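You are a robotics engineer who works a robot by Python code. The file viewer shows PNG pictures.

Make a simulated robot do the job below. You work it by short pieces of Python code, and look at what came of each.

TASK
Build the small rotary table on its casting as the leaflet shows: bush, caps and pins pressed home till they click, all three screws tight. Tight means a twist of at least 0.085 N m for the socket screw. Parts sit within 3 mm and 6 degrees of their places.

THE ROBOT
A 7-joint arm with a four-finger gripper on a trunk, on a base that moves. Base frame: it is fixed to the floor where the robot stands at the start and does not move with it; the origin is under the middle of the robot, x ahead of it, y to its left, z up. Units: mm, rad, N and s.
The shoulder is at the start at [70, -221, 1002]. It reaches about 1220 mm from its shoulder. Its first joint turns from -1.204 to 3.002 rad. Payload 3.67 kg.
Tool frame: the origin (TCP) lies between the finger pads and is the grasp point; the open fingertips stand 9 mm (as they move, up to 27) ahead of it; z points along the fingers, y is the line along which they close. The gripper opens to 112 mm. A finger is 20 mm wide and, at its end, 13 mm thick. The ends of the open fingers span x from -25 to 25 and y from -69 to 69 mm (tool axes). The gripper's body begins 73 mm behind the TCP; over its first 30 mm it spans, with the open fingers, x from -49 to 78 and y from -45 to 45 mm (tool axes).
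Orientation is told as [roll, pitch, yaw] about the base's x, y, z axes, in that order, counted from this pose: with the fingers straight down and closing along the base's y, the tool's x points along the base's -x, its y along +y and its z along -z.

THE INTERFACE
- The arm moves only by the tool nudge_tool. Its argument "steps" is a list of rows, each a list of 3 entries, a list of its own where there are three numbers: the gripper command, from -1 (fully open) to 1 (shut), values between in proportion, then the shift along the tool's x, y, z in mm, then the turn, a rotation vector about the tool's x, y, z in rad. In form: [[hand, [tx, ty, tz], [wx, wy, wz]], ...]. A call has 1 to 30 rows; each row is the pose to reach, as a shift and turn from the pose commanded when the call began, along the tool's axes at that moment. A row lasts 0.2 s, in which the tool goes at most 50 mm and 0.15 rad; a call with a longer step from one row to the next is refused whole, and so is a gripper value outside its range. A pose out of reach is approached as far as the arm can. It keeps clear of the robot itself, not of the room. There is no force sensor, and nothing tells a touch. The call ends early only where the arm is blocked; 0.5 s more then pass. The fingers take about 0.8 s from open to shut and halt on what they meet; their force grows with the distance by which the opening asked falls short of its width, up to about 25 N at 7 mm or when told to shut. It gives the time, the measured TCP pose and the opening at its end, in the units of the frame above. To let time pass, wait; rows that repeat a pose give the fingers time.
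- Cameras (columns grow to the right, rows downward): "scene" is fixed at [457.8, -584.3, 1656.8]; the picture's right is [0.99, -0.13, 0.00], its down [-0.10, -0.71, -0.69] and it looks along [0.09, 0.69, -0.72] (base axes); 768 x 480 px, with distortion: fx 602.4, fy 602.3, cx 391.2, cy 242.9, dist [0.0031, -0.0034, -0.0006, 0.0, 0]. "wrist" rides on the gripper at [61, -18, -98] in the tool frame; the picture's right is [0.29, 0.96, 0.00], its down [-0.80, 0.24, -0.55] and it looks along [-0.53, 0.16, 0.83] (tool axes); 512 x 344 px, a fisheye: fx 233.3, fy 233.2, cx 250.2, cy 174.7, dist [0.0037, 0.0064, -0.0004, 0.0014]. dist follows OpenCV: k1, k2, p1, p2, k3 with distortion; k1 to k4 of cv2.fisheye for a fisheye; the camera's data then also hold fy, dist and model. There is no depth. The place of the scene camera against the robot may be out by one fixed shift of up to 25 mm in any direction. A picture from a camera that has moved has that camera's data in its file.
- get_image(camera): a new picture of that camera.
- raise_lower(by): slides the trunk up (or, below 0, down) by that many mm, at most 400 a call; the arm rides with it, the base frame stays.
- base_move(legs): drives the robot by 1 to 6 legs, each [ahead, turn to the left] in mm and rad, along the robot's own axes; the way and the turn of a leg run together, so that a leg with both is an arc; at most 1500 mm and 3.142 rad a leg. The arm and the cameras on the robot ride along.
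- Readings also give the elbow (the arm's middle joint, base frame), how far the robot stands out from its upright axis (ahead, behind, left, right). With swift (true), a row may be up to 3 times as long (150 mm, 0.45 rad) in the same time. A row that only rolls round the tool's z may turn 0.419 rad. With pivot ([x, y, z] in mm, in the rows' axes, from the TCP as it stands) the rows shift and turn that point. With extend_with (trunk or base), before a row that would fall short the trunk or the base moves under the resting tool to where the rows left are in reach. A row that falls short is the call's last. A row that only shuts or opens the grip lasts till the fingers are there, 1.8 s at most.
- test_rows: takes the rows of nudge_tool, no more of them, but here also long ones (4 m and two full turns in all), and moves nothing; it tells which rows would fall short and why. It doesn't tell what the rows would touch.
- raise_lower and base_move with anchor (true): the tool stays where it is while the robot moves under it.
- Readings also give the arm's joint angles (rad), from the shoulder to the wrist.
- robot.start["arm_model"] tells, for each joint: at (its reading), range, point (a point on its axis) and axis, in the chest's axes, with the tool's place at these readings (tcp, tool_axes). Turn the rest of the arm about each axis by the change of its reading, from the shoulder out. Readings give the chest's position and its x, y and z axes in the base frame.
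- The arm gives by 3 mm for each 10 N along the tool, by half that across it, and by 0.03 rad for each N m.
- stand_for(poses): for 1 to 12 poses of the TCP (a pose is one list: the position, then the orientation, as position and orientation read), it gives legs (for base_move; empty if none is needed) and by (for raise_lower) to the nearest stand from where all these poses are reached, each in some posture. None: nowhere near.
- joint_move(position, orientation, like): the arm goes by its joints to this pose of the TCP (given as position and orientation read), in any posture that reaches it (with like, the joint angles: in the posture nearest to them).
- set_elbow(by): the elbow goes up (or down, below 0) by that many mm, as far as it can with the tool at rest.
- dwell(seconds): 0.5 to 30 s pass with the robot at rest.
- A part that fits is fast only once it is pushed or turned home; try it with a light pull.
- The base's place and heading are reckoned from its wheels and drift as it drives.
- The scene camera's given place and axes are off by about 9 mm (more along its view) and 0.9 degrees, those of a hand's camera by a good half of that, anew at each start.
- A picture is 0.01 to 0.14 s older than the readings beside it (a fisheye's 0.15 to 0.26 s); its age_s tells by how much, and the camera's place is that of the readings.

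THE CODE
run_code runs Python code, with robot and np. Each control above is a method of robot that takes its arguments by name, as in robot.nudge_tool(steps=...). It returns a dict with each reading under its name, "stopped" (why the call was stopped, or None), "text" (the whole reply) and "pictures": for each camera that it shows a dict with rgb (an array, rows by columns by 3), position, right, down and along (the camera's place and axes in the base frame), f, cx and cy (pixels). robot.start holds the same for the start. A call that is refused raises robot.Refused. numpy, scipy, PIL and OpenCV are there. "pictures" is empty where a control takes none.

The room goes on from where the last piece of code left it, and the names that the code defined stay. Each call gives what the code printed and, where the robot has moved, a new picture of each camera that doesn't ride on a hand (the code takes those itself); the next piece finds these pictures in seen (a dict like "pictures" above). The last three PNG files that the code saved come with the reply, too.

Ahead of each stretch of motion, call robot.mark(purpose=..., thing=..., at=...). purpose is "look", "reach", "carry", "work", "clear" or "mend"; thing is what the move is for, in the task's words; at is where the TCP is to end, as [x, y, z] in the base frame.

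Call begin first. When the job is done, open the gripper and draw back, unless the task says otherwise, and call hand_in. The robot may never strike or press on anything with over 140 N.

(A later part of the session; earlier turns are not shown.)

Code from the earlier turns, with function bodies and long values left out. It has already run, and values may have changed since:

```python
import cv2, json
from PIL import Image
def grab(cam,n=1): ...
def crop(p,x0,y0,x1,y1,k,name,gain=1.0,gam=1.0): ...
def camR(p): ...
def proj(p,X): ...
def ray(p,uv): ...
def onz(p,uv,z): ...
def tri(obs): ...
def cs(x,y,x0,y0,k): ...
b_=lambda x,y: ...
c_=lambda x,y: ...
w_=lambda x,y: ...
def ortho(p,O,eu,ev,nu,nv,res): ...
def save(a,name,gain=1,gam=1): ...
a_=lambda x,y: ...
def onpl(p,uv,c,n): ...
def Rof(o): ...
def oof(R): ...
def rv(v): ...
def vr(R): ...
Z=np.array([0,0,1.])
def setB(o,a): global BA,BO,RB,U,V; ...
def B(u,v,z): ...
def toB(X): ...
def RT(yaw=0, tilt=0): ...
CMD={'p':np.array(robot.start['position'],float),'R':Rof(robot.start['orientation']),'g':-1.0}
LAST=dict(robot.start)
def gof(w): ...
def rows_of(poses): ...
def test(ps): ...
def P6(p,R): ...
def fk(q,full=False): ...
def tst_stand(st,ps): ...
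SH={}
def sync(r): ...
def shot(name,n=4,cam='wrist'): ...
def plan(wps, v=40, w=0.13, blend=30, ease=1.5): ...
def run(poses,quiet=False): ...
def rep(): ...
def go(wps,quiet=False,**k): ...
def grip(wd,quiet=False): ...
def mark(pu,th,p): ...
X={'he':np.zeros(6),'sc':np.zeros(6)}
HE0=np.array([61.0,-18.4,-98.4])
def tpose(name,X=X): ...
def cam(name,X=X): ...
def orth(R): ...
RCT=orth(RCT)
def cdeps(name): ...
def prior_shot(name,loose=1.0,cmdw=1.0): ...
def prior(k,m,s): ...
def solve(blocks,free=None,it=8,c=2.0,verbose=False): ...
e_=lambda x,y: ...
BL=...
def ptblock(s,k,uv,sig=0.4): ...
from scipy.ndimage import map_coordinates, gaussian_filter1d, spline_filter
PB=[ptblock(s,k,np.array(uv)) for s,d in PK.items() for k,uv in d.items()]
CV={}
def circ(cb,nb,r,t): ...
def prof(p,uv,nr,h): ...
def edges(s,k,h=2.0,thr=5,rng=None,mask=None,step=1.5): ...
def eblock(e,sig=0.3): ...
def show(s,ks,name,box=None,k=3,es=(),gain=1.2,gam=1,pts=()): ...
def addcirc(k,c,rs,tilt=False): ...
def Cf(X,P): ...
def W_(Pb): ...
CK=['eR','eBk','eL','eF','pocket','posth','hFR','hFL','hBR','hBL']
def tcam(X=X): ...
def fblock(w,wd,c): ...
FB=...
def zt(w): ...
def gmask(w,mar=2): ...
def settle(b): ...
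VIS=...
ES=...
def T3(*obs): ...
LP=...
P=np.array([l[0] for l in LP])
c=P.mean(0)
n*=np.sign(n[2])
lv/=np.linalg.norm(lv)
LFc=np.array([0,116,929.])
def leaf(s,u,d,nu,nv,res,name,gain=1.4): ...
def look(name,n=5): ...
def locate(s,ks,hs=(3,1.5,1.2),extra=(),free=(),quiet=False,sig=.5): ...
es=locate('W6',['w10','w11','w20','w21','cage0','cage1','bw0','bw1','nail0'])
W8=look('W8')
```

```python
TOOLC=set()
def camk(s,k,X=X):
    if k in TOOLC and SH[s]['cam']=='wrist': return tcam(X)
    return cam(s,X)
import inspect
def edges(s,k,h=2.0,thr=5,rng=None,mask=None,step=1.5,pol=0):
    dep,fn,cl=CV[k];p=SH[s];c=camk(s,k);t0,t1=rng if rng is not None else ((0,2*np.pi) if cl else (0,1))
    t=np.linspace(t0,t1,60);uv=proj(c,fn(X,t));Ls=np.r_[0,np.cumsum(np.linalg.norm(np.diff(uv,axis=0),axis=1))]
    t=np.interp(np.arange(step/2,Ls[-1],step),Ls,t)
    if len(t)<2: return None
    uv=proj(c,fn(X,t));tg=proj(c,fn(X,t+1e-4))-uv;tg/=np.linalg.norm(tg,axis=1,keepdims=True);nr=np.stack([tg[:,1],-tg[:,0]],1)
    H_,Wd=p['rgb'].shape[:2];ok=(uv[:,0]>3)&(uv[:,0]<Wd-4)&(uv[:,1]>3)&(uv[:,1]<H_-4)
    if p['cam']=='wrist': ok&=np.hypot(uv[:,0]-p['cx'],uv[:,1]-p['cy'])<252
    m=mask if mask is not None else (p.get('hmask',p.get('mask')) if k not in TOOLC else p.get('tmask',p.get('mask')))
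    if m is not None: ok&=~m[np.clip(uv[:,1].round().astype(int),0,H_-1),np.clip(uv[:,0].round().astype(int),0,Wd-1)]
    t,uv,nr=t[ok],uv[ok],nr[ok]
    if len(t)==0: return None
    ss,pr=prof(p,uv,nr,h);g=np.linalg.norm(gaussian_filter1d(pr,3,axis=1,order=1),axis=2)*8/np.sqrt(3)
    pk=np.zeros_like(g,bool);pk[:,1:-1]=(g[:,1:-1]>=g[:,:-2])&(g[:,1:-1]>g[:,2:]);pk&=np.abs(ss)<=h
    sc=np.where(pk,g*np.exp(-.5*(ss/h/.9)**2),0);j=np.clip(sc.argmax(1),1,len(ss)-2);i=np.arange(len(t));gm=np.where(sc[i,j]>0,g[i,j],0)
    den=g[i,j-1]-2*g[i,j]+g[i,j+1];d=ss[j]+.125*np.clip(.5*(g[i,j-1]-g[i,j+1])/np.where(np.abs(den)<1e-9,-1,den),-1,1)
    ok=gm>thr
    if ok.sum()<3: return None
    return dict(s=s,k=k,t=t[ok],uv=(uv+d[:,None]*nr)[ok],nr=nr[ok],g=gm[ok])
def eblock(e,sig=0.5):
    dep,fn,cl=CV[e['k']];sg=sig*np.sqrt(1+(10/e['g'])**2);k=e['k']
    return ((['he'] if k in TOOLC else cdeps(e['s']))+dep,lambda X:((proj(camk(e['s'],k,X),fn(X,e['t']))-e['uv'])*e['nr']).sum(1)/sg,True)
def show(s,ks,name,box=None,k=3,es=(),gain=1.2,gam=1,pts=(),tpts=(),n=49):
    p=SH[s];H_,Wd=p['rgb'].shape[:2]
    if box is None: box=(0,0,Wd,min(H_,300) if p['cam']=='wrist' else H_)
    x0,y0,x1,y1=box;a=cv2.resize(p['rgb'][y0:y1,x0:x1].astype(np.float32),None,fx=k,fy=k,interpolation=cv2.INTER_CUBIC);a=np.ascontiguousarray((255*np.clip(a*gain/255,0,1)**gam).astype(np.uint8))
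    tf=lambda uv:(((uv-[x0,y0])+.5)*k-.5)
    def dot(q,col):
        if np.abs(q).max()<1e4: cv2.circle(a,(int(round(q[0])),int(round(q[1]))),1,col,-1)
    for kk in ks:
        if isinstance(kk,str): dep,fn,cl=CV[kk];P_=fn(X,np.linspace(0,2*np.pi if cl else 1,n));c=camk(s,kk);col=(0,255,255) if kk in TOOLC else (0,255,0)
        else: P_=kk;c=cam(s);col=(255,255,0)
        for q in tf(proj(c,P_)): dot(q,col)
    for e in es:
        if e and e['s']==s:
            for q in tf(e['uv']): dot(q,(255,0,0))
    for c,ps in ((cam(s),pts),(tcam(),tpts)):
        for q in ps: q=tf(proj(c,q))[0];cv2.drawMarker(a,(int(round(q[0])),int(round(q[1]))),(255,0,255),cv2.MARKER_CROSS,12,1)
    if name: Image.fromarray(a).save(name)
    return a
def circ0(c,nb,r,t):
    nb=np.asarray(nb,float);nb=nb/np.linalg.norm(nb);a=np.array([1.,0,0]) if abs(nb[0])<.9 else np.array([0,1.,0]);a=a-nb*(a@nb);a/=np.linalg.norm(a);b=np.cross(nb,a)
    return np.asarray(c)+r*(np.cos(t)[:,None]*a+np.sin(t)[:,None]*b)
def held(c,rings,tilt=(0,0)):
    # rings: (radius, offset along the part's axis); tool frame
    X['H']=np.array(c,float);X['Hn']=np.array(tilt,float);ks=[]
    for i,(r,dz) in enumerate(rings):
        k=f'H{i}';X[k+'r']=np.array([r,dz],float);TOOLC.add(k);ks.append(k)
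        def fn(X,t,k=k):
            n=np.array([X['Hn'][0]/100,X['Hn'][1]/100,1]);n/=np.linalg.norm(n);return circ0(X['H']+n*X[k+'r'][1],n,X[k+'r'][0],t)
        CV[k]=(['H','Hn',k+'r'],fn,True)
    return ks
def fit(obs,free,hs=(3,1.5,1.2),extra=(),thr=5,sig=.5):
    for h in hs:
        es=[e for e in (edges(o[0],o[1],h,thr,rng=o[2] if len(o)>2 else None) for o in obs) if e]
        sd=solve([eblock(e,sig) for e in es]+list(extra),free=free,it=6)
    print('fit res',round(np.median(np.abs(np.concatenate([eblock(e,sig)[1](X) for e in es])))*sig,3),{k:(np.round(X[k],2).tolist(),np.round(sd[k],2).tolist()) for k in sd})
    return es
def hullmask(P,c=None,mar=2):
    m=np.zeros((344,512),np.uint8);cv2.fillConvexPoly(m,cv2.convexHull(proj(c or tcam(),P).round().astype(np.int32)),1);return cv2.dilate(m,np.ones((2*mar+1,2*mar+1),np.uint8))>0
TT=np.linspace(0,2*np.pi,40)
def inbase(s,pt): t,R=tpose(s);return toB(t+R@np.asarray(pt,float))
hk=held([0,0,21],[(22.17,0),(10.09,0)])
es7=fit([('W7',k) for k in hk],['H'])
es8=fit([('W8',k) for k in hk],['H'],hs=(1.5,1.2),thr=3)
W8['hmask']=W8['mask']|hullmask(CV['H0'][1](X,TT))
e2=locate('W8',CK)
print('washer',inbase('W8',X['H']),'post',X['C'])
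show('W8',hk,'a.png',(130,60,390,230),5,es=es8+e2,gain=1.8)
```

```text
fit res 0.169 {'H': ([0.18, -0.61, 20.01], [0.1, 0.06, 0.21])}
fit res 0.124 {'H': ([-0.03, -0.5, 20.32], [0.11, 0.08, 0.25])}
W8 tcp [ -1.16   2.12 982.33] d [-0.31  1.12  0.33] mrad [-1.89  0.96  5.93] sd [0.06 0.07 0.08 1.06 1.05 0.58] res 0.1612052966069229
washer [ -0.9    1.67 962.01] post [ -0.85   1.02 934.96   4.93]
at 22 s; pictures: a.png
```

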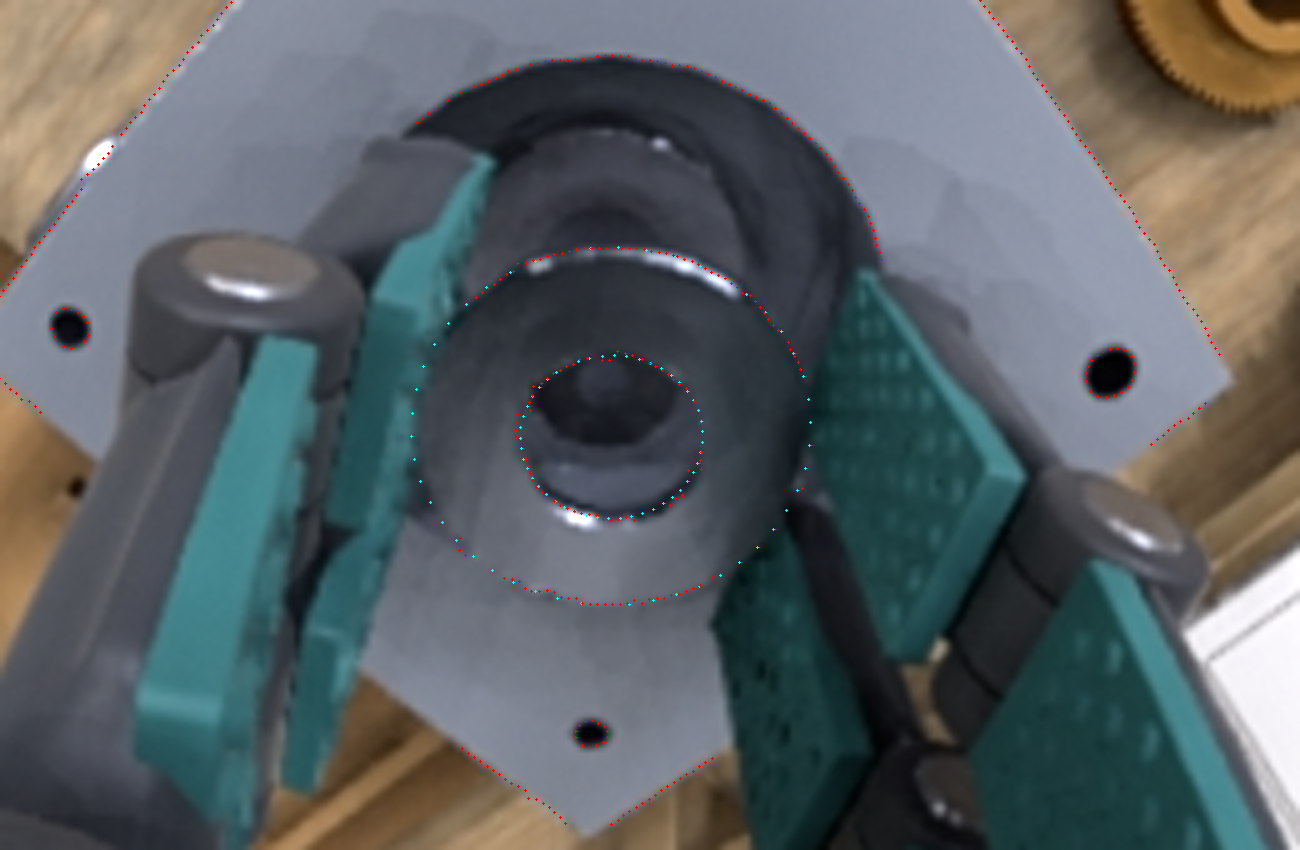

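```python
def dB(du=0,dv=0,dz=0): return CMD['p']+RB@np.array([du,dv,dz],float)
go([(dB(.05,-.65,-10),None),(dB(.05,-.65,-19.5),None)],v=6,blend=3);W9=look('W9')
W9['hmask']=W9['mask']|hullmask(CV['H0'][1](X,TT))
e2=locate('W9',CK);es8=fit([('W9',k) for k in hk],['H'],hs=(1.5,1.2),thr=3)
print('washer',inbase('W9',X['H']))
show('W9',['H0','posto'],'a.png',(130,60,390,230),5,gain=1.8)
```

```text
t 23.6 cmd [ -0.8    0.35 962.5 ] err [0.04 2.61 0.8 ] mrad [1. 1. 5.] open 41.7 q [ 2.41  0.32 -0.34  1.7  -0.   -0.65  0.67]
W9 tcp [ -1.33   1.07 967.18] d [-0.53  0.72  4.68] mrad [-0.55 -0.46  4.65] sd [0.05 0.05 0.06 0.98 0.99 0.55] res 0.21239078463125247
fit res 0.276 {'H': ([0.24, -1.18, 19.39], [0.16, 0.1, 0.37])}
washer [ -0.94  -0.09 947.79]
at 24 s; pictures: scene, a.png
```

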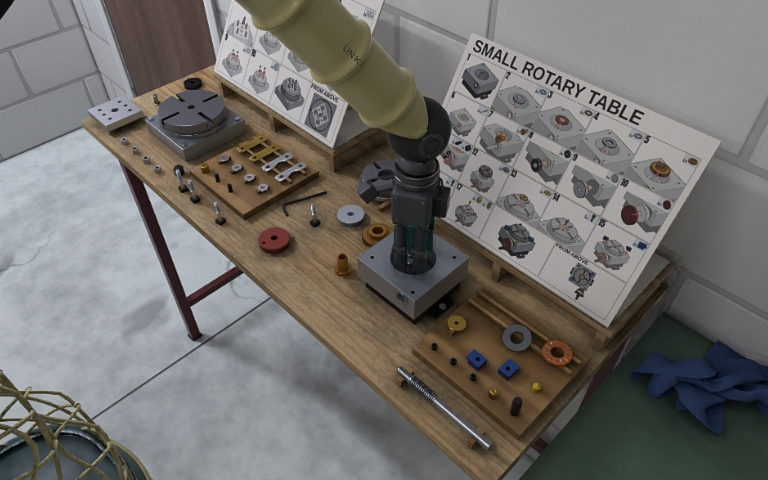

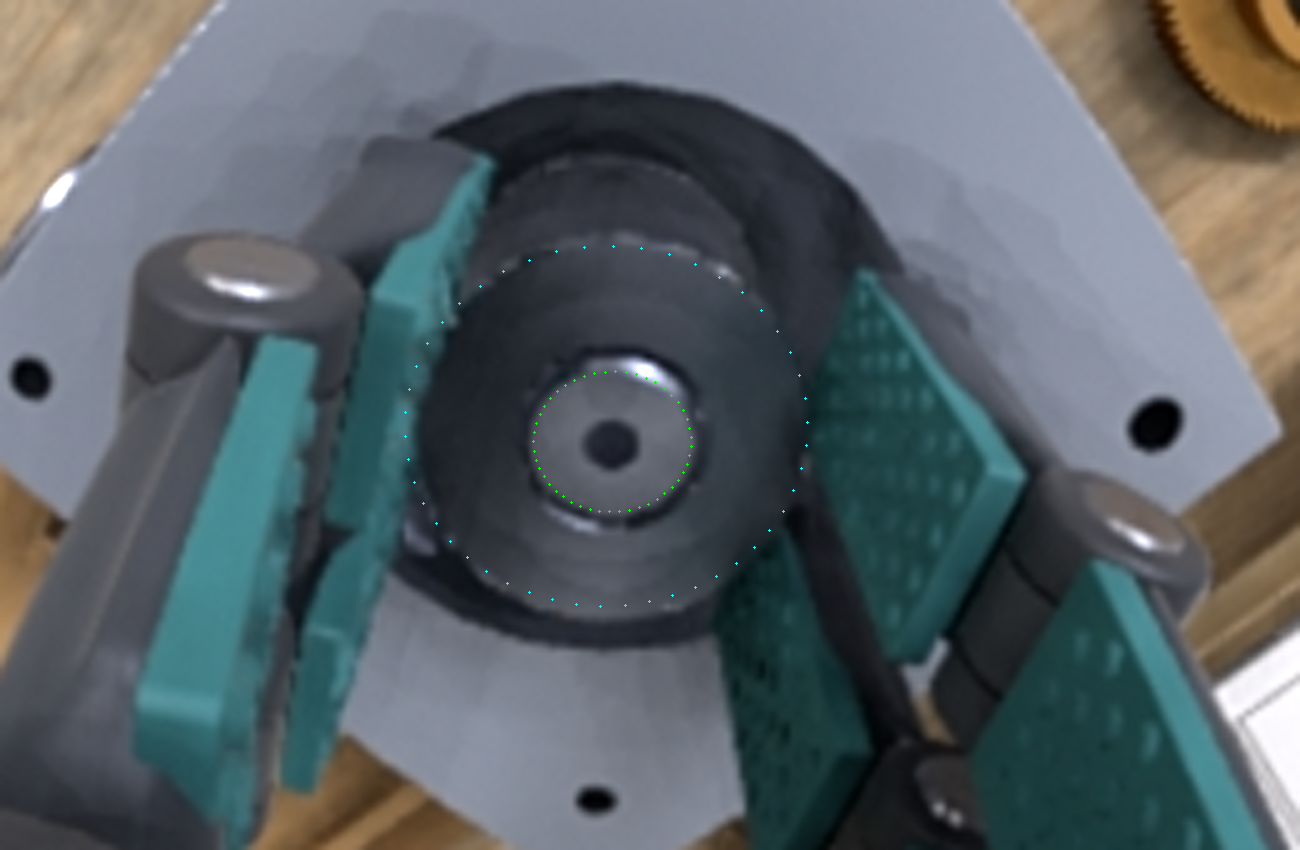

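```python
W9b=look('W9b',8);W9b['hmask']=W9['hmask']
X['TW9b']=X['TW9'].copy()
e2=locate('W9b',CK)
X['H']=np.array([0,-.5,20.3]);X['Hn'][:]=[-10,0]
es8=fit([('W9b',k) for k in hk],['H','Hn'],hs=(2.5,1.5,1.2),thr=2.5)
print('washer',inbase('W9b',X['H']), LAST['text'])
a=show('W9b',[],None,(195,95,305,195),8,gain=2.2);b=show('W8',[],None,(195,95,305,195),8,gain=2.2)
Image.fromarray(np.hstack([b,a])).save('a.png')
show('W9b',['H0','H1'],'b.png',(195,95,305,195),8,gain=2.2,es=es8)
```

```text
W9b tcp [ -1.3    1.01 967.24] d [-0.5   0.66  4.74] mrad [-0.86  0.06  4.77] sd [0.05 0.05 0.06 0.97 0.99 0.54] res 0.18626483659165016
fit res 0.266 {'H': ([-0.61, 0.06, 23.6], [0.17, 0.07, 0.34]), 'Hn': ([-41.77, -16.44], [2.19, 2.83])}
washer [ -0.8    1.36 943.64] t: 23.6
position: [592.5, 85.0, 963.3]
orientation: [0.001, 0.0, -0.379]
opening: 41.7
joint angles: [2.41, 0.319, -0.335, 1.7, -0.003, -0.654, 0.665]
elbow: [281.9, -2.0, 1544.4]
joints allow a turn about the tool's z of: [3.142, -4.538]
trunk travel left (down, up): [-650.0, 190.0]
robot x, y, heading: [-295.6, -2.6, 0.744]
stands out: [781.0, 280.0, 300.0, 603.0]
chest position: [-297.3, 1.5, 1201.9]
chest axes: [[0.7365, 0.6765, -0.0006], [-0.6765, 0.7365, 0.0009], [0.0011, -0.0002, 1.0]]
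at 24 s; pictures: a.png, b.png
```

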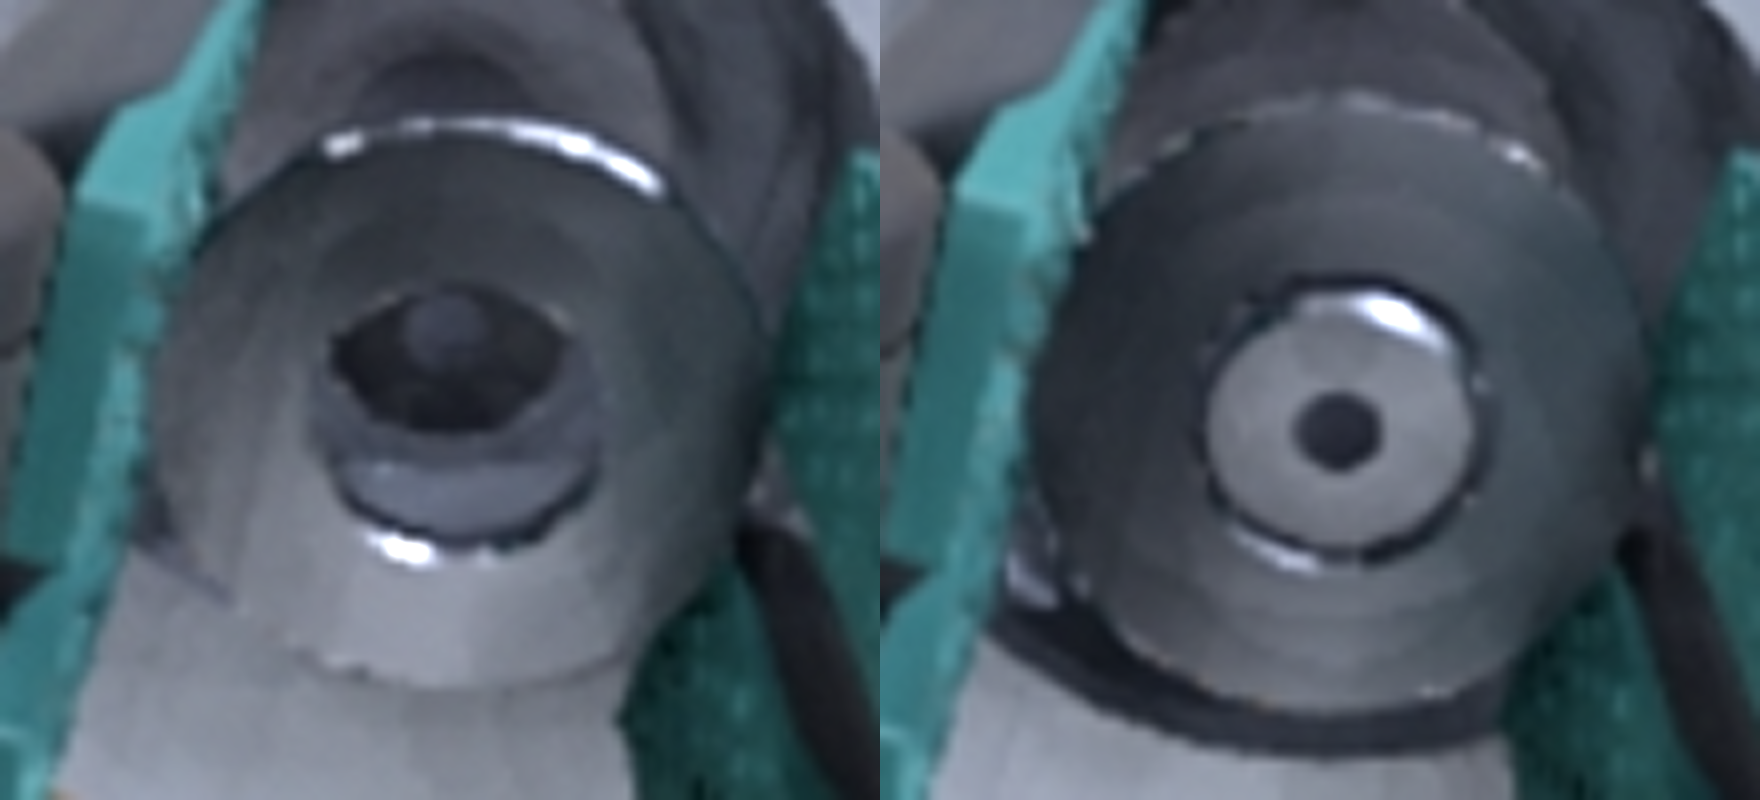

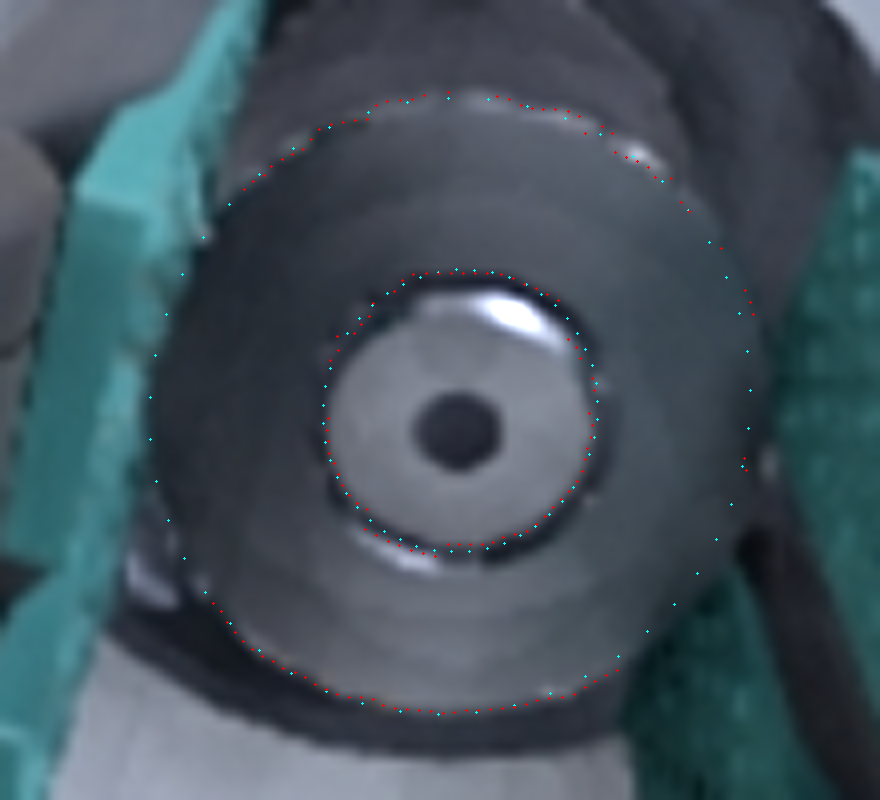

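```python
mark('mend','first thrust washer',dB(.2,.3,4))
go([(dB(.2,.3,4),None)],v=6,quiet=True);grip(50);W10=look('W10')
W10['hmask']=W10['mask']|hullmask(CV['H0'][1](X,TT))
e2=locate('W10',CK)
show('W10',['posto'],'a.png',(150,60,350,210),6,gain=2)
```

```text
t 25.1 cmd [ -0.6    0.65 966.5 ] err [-1.77  0.9   1.2 ] mrad [-1.  2.  3.] open 50.3 q [ 2.41  0.32 -0.34  1.7  -0.   -0.66  0.67]
W10 tcp [ -1.46   1.07 966.88] d [-0.86  0.42  0.38] mrad [-3.92  1.96  5.15] sd [0.05 0.05 0.06 1.07 0.98 0.57] res 0.16741336540836008
at 25 s; pictures: scene, a.png
```

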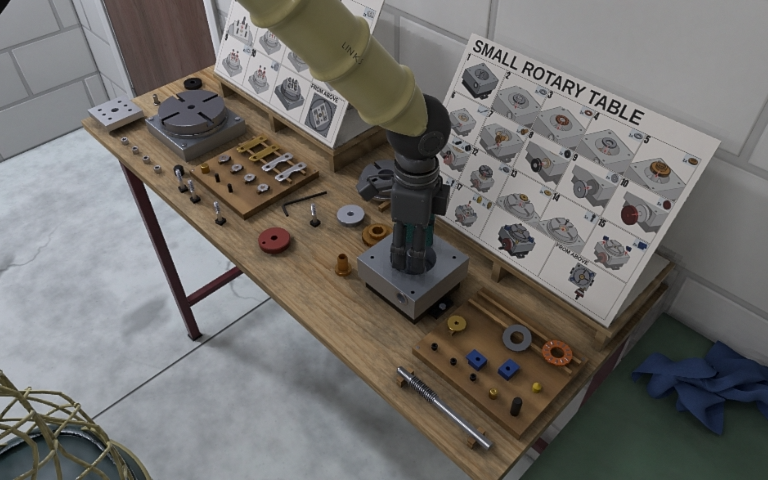

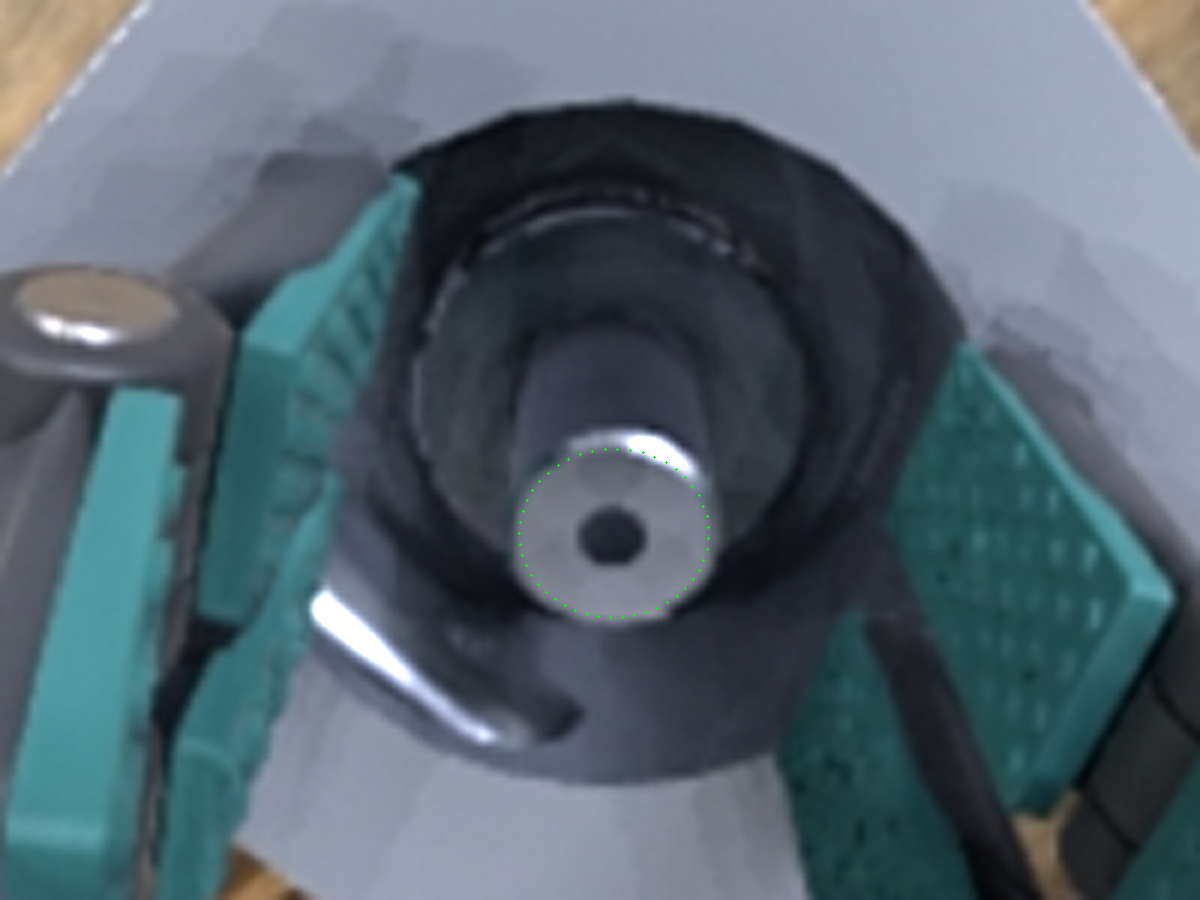

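```python
X['inw']=np.array([905.,0,0]);CV['inw']=(['C','inw'],lambda X,t:circ([X['C'][0]+X['inw'][1],X['C'][1]+X['inw'][2],X['inw'][0]],Z,22,t),True)
W10.pop('hmask')
uv=cs(612,215,150,60,6);print([ (z,toB(onz(cam('W10'),uv,z))) for z in (895,900,905,910)])
VIS.update({'W8':[k for k in CK if k!='posth'],'W9b':CK,'W10':CK,'W6':['w10','w11','bw0','nail0']})
W9b['hmask']=W9b['mask']|(hullmask(CV['H0'][1](X,TT))&~hullmask(circ0([0,0,20],Z,6,TT)))
BL+= [SH['W8']['prior'],SH['W10']['prior'],SH['W6']['prior'],prior_shot('W9b',6)]
def BA_all(hs=(1.5,1.2),extra=()):
    global ES
    for h in hs:
        ES=[e for e in (edges(s,k,h) for s in VIS for k in VIS[s]) if e and len(e['t'])>=4]
        sd=solve(BL+PB+FB+[eblock(e,.5) for e in ES]+list(extra),it=4)
    return sd
sd=BA_all()
for k in ['he','sc','C','Cd','Cp','Cpost','hFR','hFL','hBR','hBL','w1','w2','w2_n','cage','TW8','TW9b','TW10']: print(k,X[k],sd[k])
for s in ['W0','W3','W4','W9b','W10','S1']:
    for k in ['posth','pocket']:
        e=[e for e in ES if e['s']==s and e['k']==k]
        if e:
            e=e[0];r=((proj(cam(s),CV[k][1](X,e['t']))-e['uv'])*e['nr']).sum(1);print(s,k,np.linalg.lstsq(np.c_[e['nr'],np.ones(len(r))],-r,rcond=None)[0])
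```

```text
[(895, array([-12.92, -11.45, 895.  ])), (900, array([-13.72, -12.38, 900.  ])), (905, array([-14.52, -13.31, 905.  ])), (910, array([-15.31, -14.24, 910.  ]))]
he [-5.95 -0.13  3.42  5.04  4.76  1.89] [0.37 0.21 0.86 0.94 0.96 0.92]
sc [23.2  11.32 -4.71  4.87  3.89 16.71] [1.41 1.24 1.64 1.37 1.22 1.25]
C [ -1.     0.83 935.49   4.76] [0.28 0.36 0.96 1.11]
Cd [64.67 64.52 65.11 64.9 ] [0.11 0.12 0.11 0.11]
Cp [37.68] [0.06]
Cpost [12.21  2.97  8.7 ] [    0.12     0.04 10000.  ]
hFR [ 49.5  -53.01   2.87] [0.31 0.32 0.05]
hFL [-47.83 -46.53   2.95] [0.27 0.35 0.03]
hBR [45.94 48.02  2.86] [0.34 0.39 0.04]
hBL [-51.36  50.79   3.81] [0.31 0.43 0.05]
w1 [122.77  46.63 886.63] [0.41 0.36 0.99]
w2 [197.04  26.81 885.25] [0.49 0.36 0.99]
w2_n [ -1.16 -29.25] [0.84 1.04]
cage [256.64  46.56 886.82] [0.59 0.39 1.  ]
TW8 [ 0.55  1.    0.5  -0.33  0.61  5.62] [0.19 0.19 0.19 1.11 1.11 0.76]
TW9b [-0.01  0.91  5.02 -1.7  -2.98  4.34] [0.19 0.2  0.19 1.56 1.62 0.85]
TW10 [-0.36  1.01  0.55 -0.86  2.01  4.9 ] [0.18 0.19 0.19 1.09 1.06 0.76]
W0 posth [-0.31 -0.19  0.39]
W0 pocket [0.03 0.01 0.23]
W3 posth [ 0.1  -0.04  0.15]
W3 pocket [-0.04  0.07  0.08]
W4 posth [-0.11  0.03  0.11]
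W4 pocket [0.02 0.01 0.01]
W9b posth [-0.14  0.06 -0.11]
W9b pocket [-0.04  0.02 -0.12]
W10 posth [-0.2   0.06 -0.11]
W10 pocket [-0.11  0.03 -0.12]
S1 posth [ 0.1  -0.02  0.12]
S1 pocket [-0.04 -0.12  0.07]
at 25 s; pictures: none, as the robot has not moved
```

```python
def loc(k): return X[k].copy()
mark('reach','needle cage',B(257,45.2,907.5))
go([(B(15,3,992),RT(-63),58),(B(257,45.2,975),RT(-90)),(B(257,45.2,907.5),RT(-90),None,20)],v=45);W11=look('W11')
es=locate('W11',['cage0','cage1'])
show('W11',[],'a.png',es=es)
```

```text
t 27.8 cmd [257.   45.2 907.5] err [-0.41  1.61 -0.1 ] mrad [-1. -2.  5.] open 58.1 q [ 2.12  0.58 -0.44  1.13  0.13 -0.91  0.86]
W11 tcp [257.82  45.9  905.82] d [ 0.82  0.7  -1.68] mrad [-1.62 -0.44  5.27] sd [0.06 0.05 0.14 1.31 1.31 1.33] res 0.23414448508921684
at 28 s; pictures: scene, a.png
```

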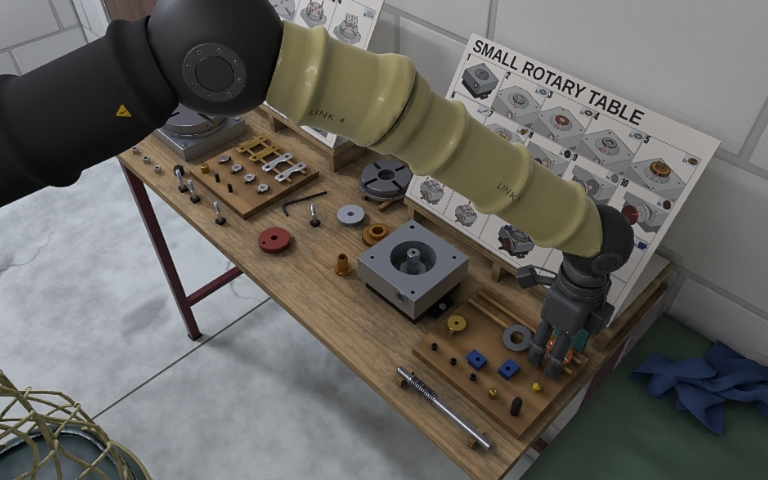

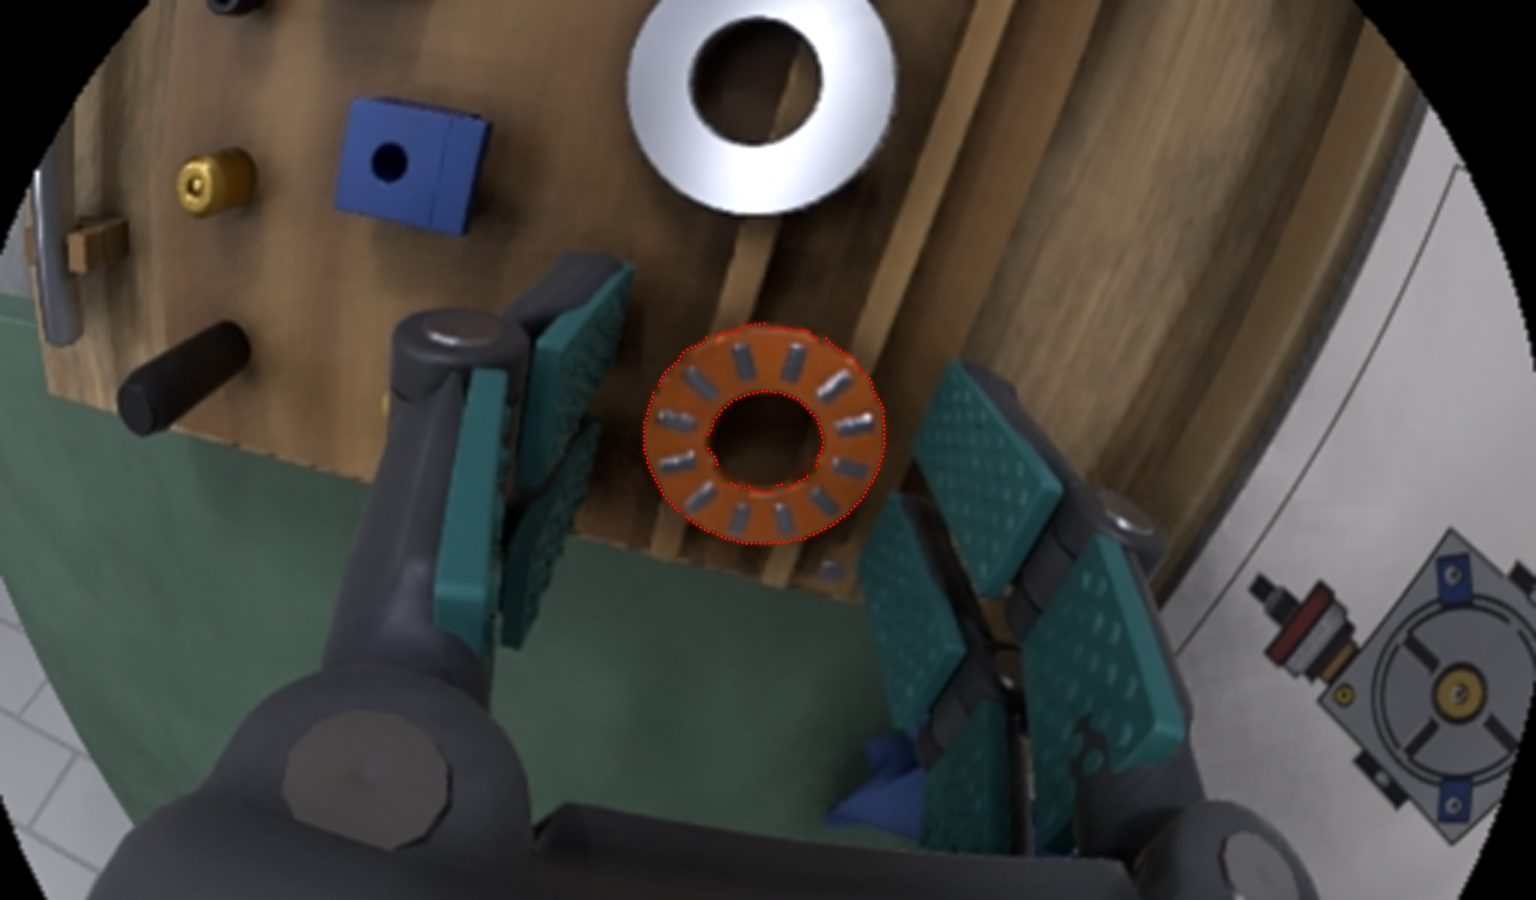

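```python
leaf('W11',232,36,900,900,.09,'b.png')
grip(34);W12=look('W12',3)
hk=held([0,0,19],[(22.14,0),(10.02,0)])
fit([('W12',k) for k in hk],['H'])
mark('carry','needle cage',B(-0.5,0.3,963.5))
zH=X['H'][2]
go([(B(257,45,985),RT(-90)),(B(-0.5,0.2,990),RT(-60)),(B(-0.5,0.2,947.7+1.5+3+zH),RT(-60),None,12)],v=40);W13=look('W13')
W13['hmask']=W13['mask']|hullmask(CV['H0'][1](X,TT))
e2=locate('W13',[k for k in CK if k!='posth']);es8=fit([('W13',k) for k in hk],['H'],hs=(1.5,1.2),thr=3)
print('cage',inbase('W13',X['H']),X['C'])
show('W13',['posto','posth'],'a.png',(130,60,390,230),5,es=es8+e2,gain=1.8)
```

```text
t 28.3 cmd [257.   45.2 907.5] err [-0.52  1.31 -0.2 ] mrad [-1. -0.  5.] open 41.6 q [ 2.12  0.58 -0.44  1.13  0.13 -0.91  0.86]
fit res 0.249 {'H': ([0.28, -0.48, 19.26], [0.09, 0.06, 0.21])}
t 31.0 cmd [ -0.5    0.2  971.46] err [-1.42  1.12  0.74] mrad [ 2. -2. -1.] open 41.2 q [ 2.42  0.32 -0.34  1.7  -0.01 -0.66  0.68]
W13 tcp [ -1.6    0.72 974.32] d [-1.1   0.52  2.86] mrad [ 1.77 -1.83 -0.59] sd [0.05 0.06 0.06 1.   1.01 0.53] res 0.13056207334856942
fit res 0.333 {'H': ([0.12, -0.3, 19.63], [0.09, 0.06, 0.2])}
cage [ -1.52   0.44 954.69] [ -1.     0.83 935.49   4.76]
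at 31 s; pictures: scene, b.png, a.png
```

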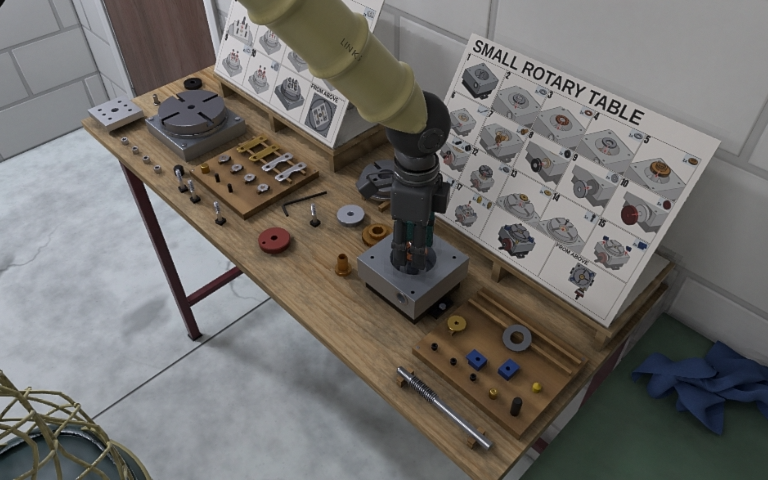

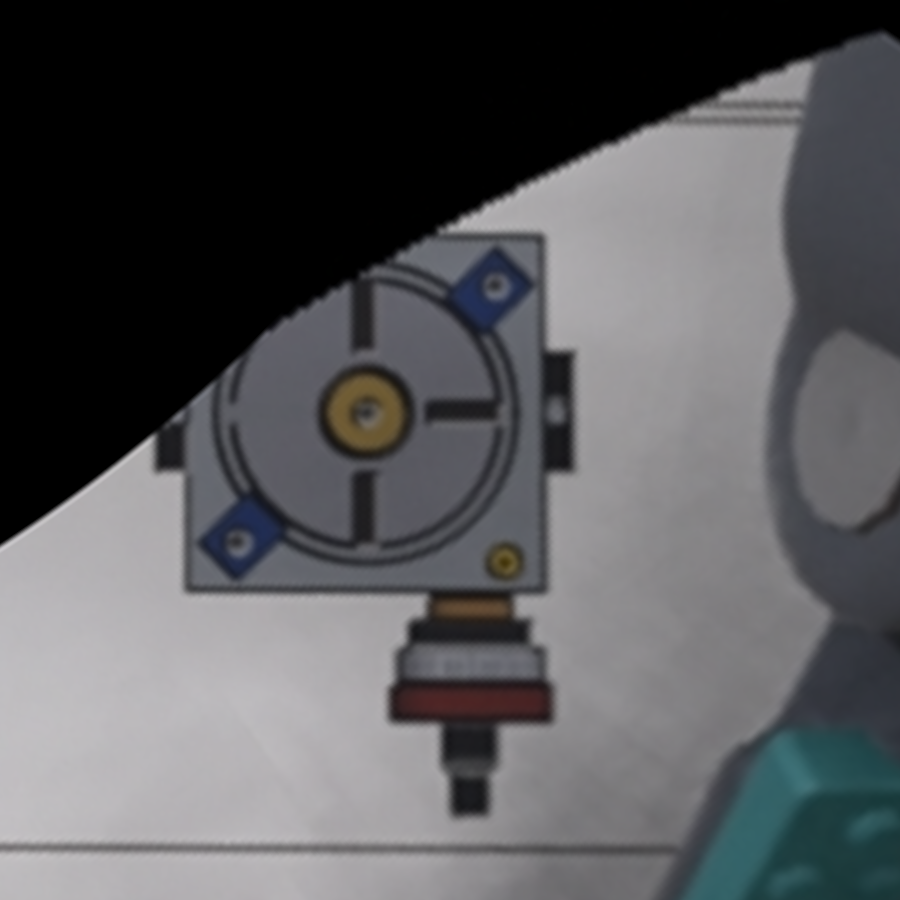

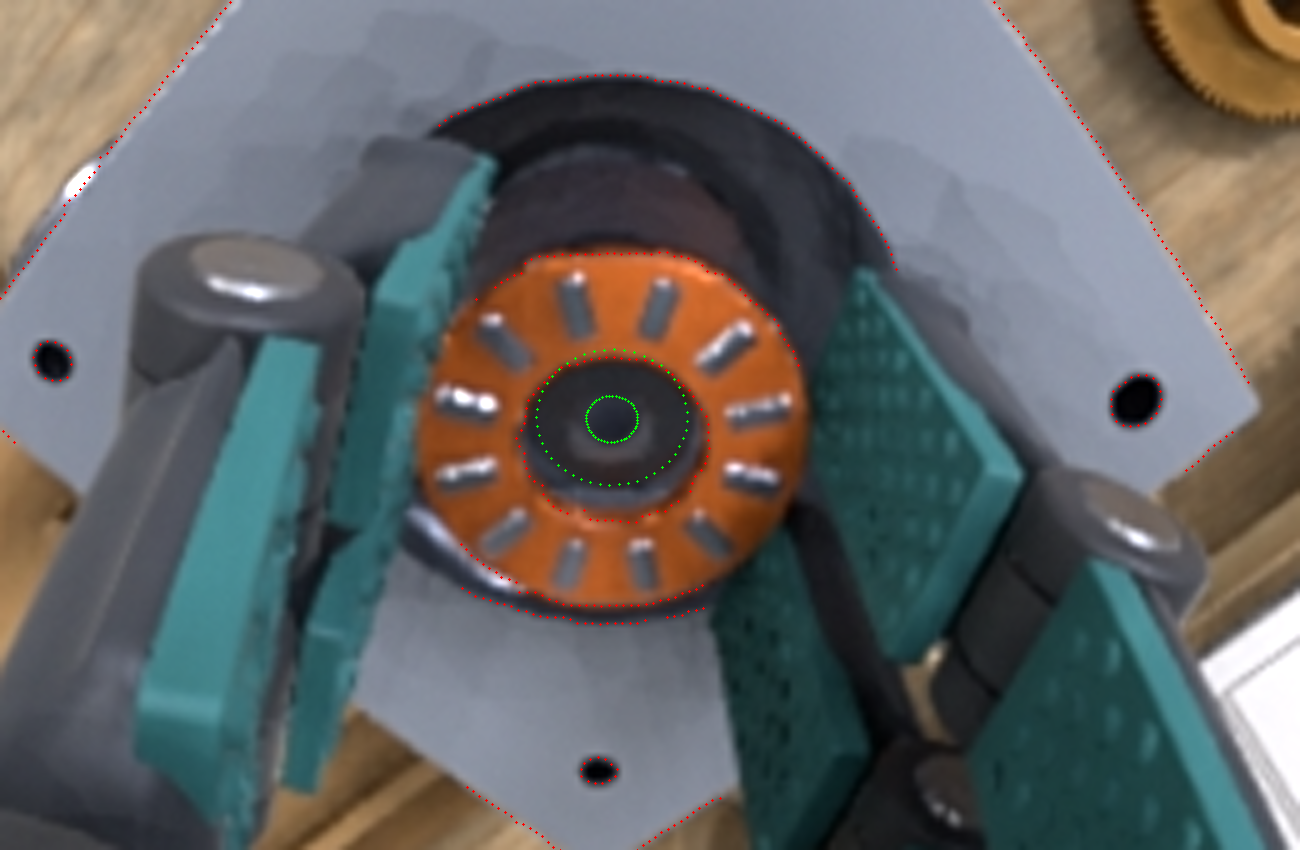

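```python
def campose(p):
    R2=orth(camR(p))@RCT.T;t2=p['position']-R2@HE0;return (t2-p['cmd'][0])@RB
for s in ['W6','W8','W9','W10','W11','W13']: print(s,campose(SH[s]),(SH[s]['tcp']-SH[s]['cmd'][0])@RB,X['T'+s][:3]@RB,SH[s]['age_s'])
r=robot.dwell(seconds=0.5);LAST.update(r);rep()
W14=look('W14');W14['hmask']=W13['hmask'];X['TW14']=X['TW13'].copy()
e2=locate('W14',[k for k in CK if k!='posth']);print(campose(W14))
```

```text
W6 [-0.78  1.58  0.16] [-0.35  2.07  1.5 ] [-0.44  1.62 -0.05] 0.194
W8 [-1.19  1.37  0.28] [-0.87  1.06  1.3 ] [-0.45  1.05  0.5 ] 0.184
W9 [0.73 1.14 0.19] [0.04 2.61 0.8 ] [-0.53  0.72  4.68] 0.187
W10 [-0.85  0.29  0.84] [-1.77  0.9   1.2 ] [-1.02  0.34  0.55] 0.19
W11 [0.13 2.44 0.24] [-0.41  1.61 -0.1 ] [ 0.82  0.7  -1.68] 0.179
W13 [-0.67  1.79  0.58] [-1.42  1.12  0.74] [-1.1   0.52  2.86] 0.203
t 31.5 cmd [ -0.5    0.2  971.46] err [-0.28  1.76  0.04] mrad [ 2. -2. -1.] open 41.2 q [ 2.42  0.32 -0.34  1.7  -0.01 -0.66  0.68]
W14 tcp [ -1.27   1.14 971.92] d [-0.77  0.94  0.46] mrad [ 2.18 -1.52 -1.13] sd [0.05 0.05 0.06 0.97 0.99 0.52] res 0.10848246514314976
[-0.93  0.29  0.1 ]
at 32 s; pictures: scene
```

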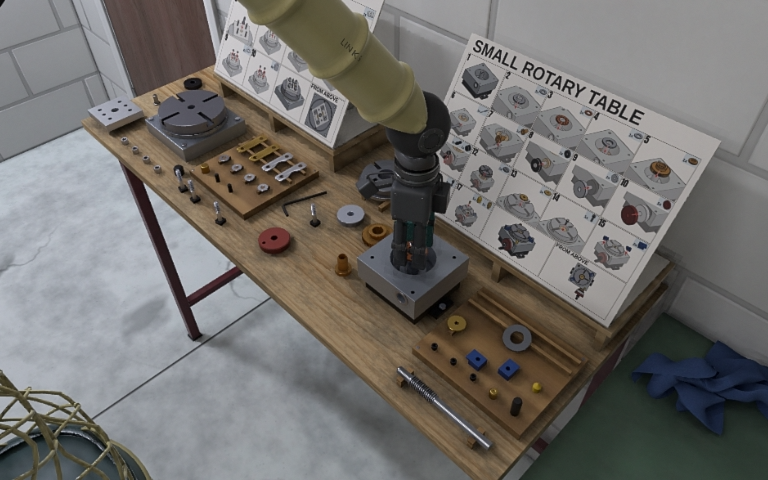

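```python
def look(name,n=5,wait=True):
    if wait: LAST.update(robot.dwell(seconds=0.5))
    p=shot(name,n);p['mask']=gmask(max(p['open'],0));p['prior']=prior_shot(name);return p
go([(dB(.2,0,-8.5),None)],v=4);W15=look('W15');W15['hmask']=W13['hmask']
e2=locate('W15',[k for k in CK if k!='posth']);es8=fit([('W15',k) for k in hk],['H','Hn'],hs=(1.5,1.2),thr=3)
print('cage',inbase('W15',X['H']))
show('W15',['posto','posth'],'a.png',(170,80,330,200),5,gain=1.8)
```

```text
t 32.6 cmd [ -0.3    0.2  962.96] err [-2.37  1.45  7.24] mrad [ 9. -2. -3.] open 41.2 q [ 2.42  0.32 -0.34  1.7  -0.01 -0.65  0.68]
W15 tcp [ -0.77   0.67 963.35] d [-0.47  0.47  0.39] mrad [-0.52 -1.09 -1.49] sd [0.04 0.05 0.05 0.93 0.96 0.51] res 0.13781639775960441
fit res 0.267 {'H': ([0.18, -0.58, 19.42], [0.23, 0.11, 0.57]), 'Hn': ([-0.2, 1.75], [1.3, 1.08])}
cage [ -0.62   0.06 943.93]
at 33 s; pictures: scene, a.png
```

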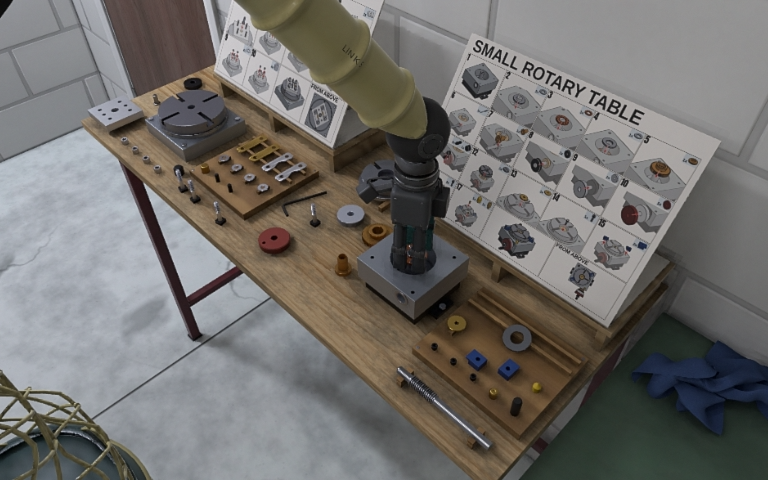

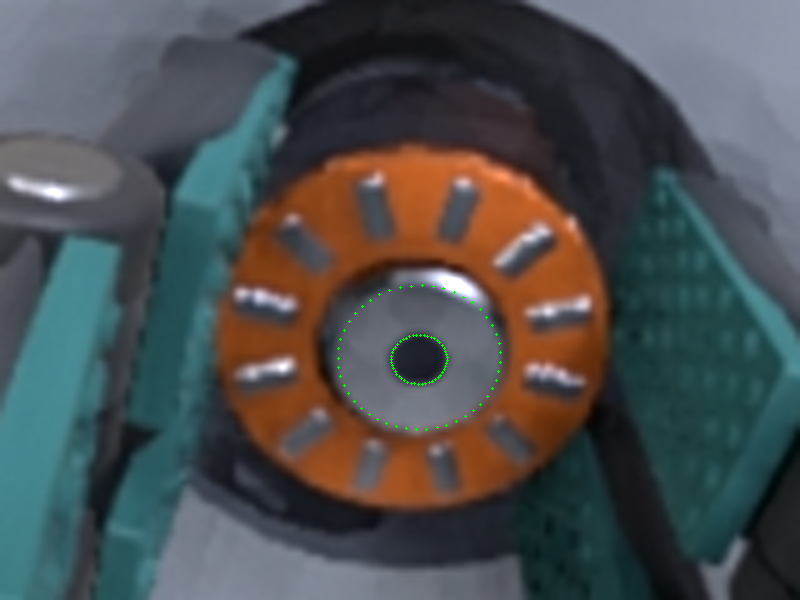

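```python
rep()
mark('clear','needle cage',CMD['p'])
grip(56);W16=look('W16')
e2=locate('W16',CK)
X['inw']=np.array([917.,0,0])
es=fit([('W16','inw')],['inw'],hs=(3,1.5),thr=3)
show('W16',['inw'],'a.png',(150,60,350,210),5,gain=2)
```

```text
t 33.1 cmd [ -0.3    0.2  962.96] err [-0.36  1.91  1.04] mrad [ 1. -3. -2.] open 41.2 q [ 2.41  0.32 -0.34  1.7  -0.01 -0.65  0.68]
t 33.6 cmd [ -0.3    0.2  962.96] err [-0.37  1.41  1.04] mrad [ 1. -3. -2.] open 55.9 q [ 2.41  0.32 -0.34  1.7  -0.01 -0.65  0.68]
W16 tcp [ -0.11   0.74 964.15] d [0.19 0.54 1.19] mrad [ 1.31 -2.29 -1.39] sd [0.04 0.05 0.05 1.01 0.91 0.54] res 0.12335487560328667
fit res 0.221 {'inw': ([912.04, -0.05, -0.42], [0.36, 0.11, 0.12])}
at 34 s; pictures: scene, a.png
```

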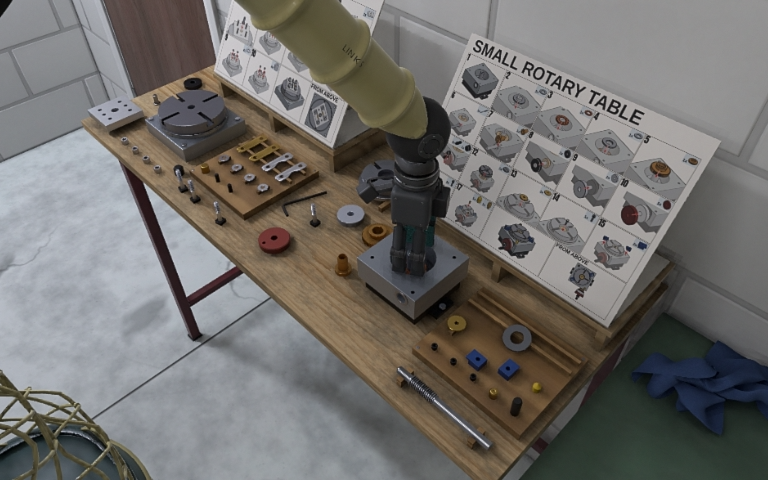

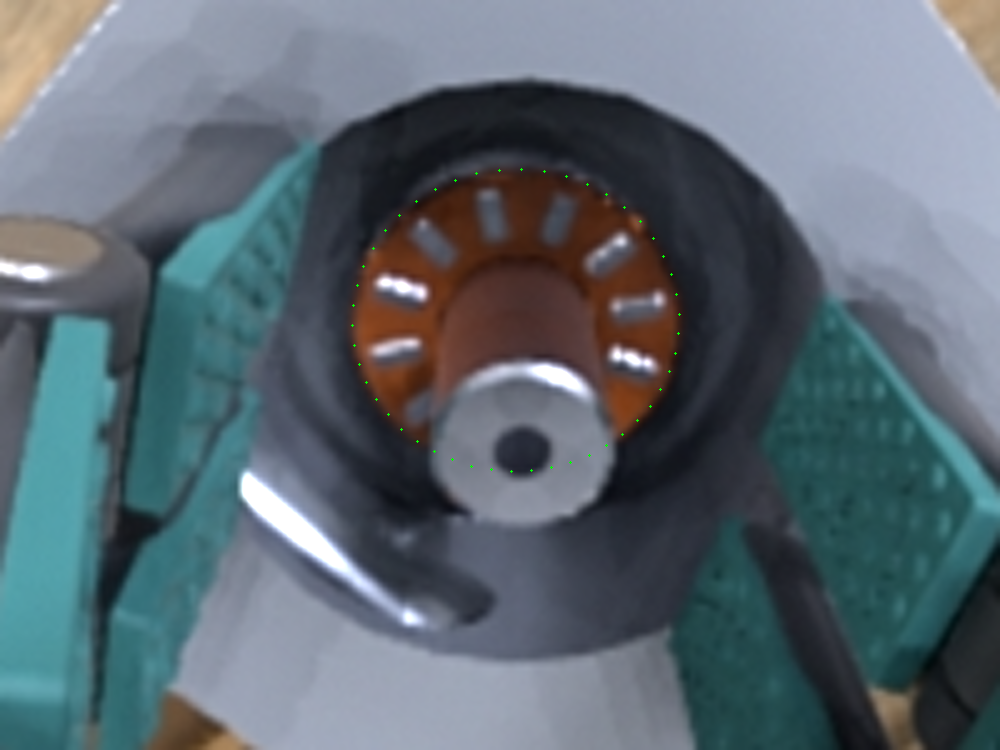

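```python
n2=RB@np.array([X['w2_n'][0]/100,X['w2_n'][1]/100,1]);n2/=np.linalg.norm(n2)
def Rz_to(zt_,R):
    a=np.cross(R[:,2],zt_);s=np.linalg.norm(a);return rv(a/s*np.arctan2(s,R[:,2]@zt_))@R if s>1e-9 else R
Rw2=Rz_to(-n2,RT(0));pw2=W_(X['w2'])+n2*26
mark('reach','second thrust washer',pw2)
go([(B(15,0,992),RT(-55),58),(pw2+n2*70,Rw2),(pw2+n2*25,Rw2,None,20)],v=40);W17=look('W17')
es=locate('W17',['w20','w21','c10','c20','bw0','bw1'])
show('W17',[],'a.png',es=es,gain=1.5)
```

```text
t 37.1 cmd [196.47  12.49 934.19] err [0.38 1.55 1.01] mrad [-5.  1. -1.] open 58.0 q [ 2.51  0.81 -0.26  1.54 -0.52 -0.52 -0.29]
W17 tcp [195.61  13.89 933.23] d [-0.86  1.41 -0.96] mrad [-1.93 -1.17  1.73] sd [0.07 0.07 0.09 1.19 0.98 0.68] res 0.21648440094288285
at 38 s; pictures: scene, a.png
```

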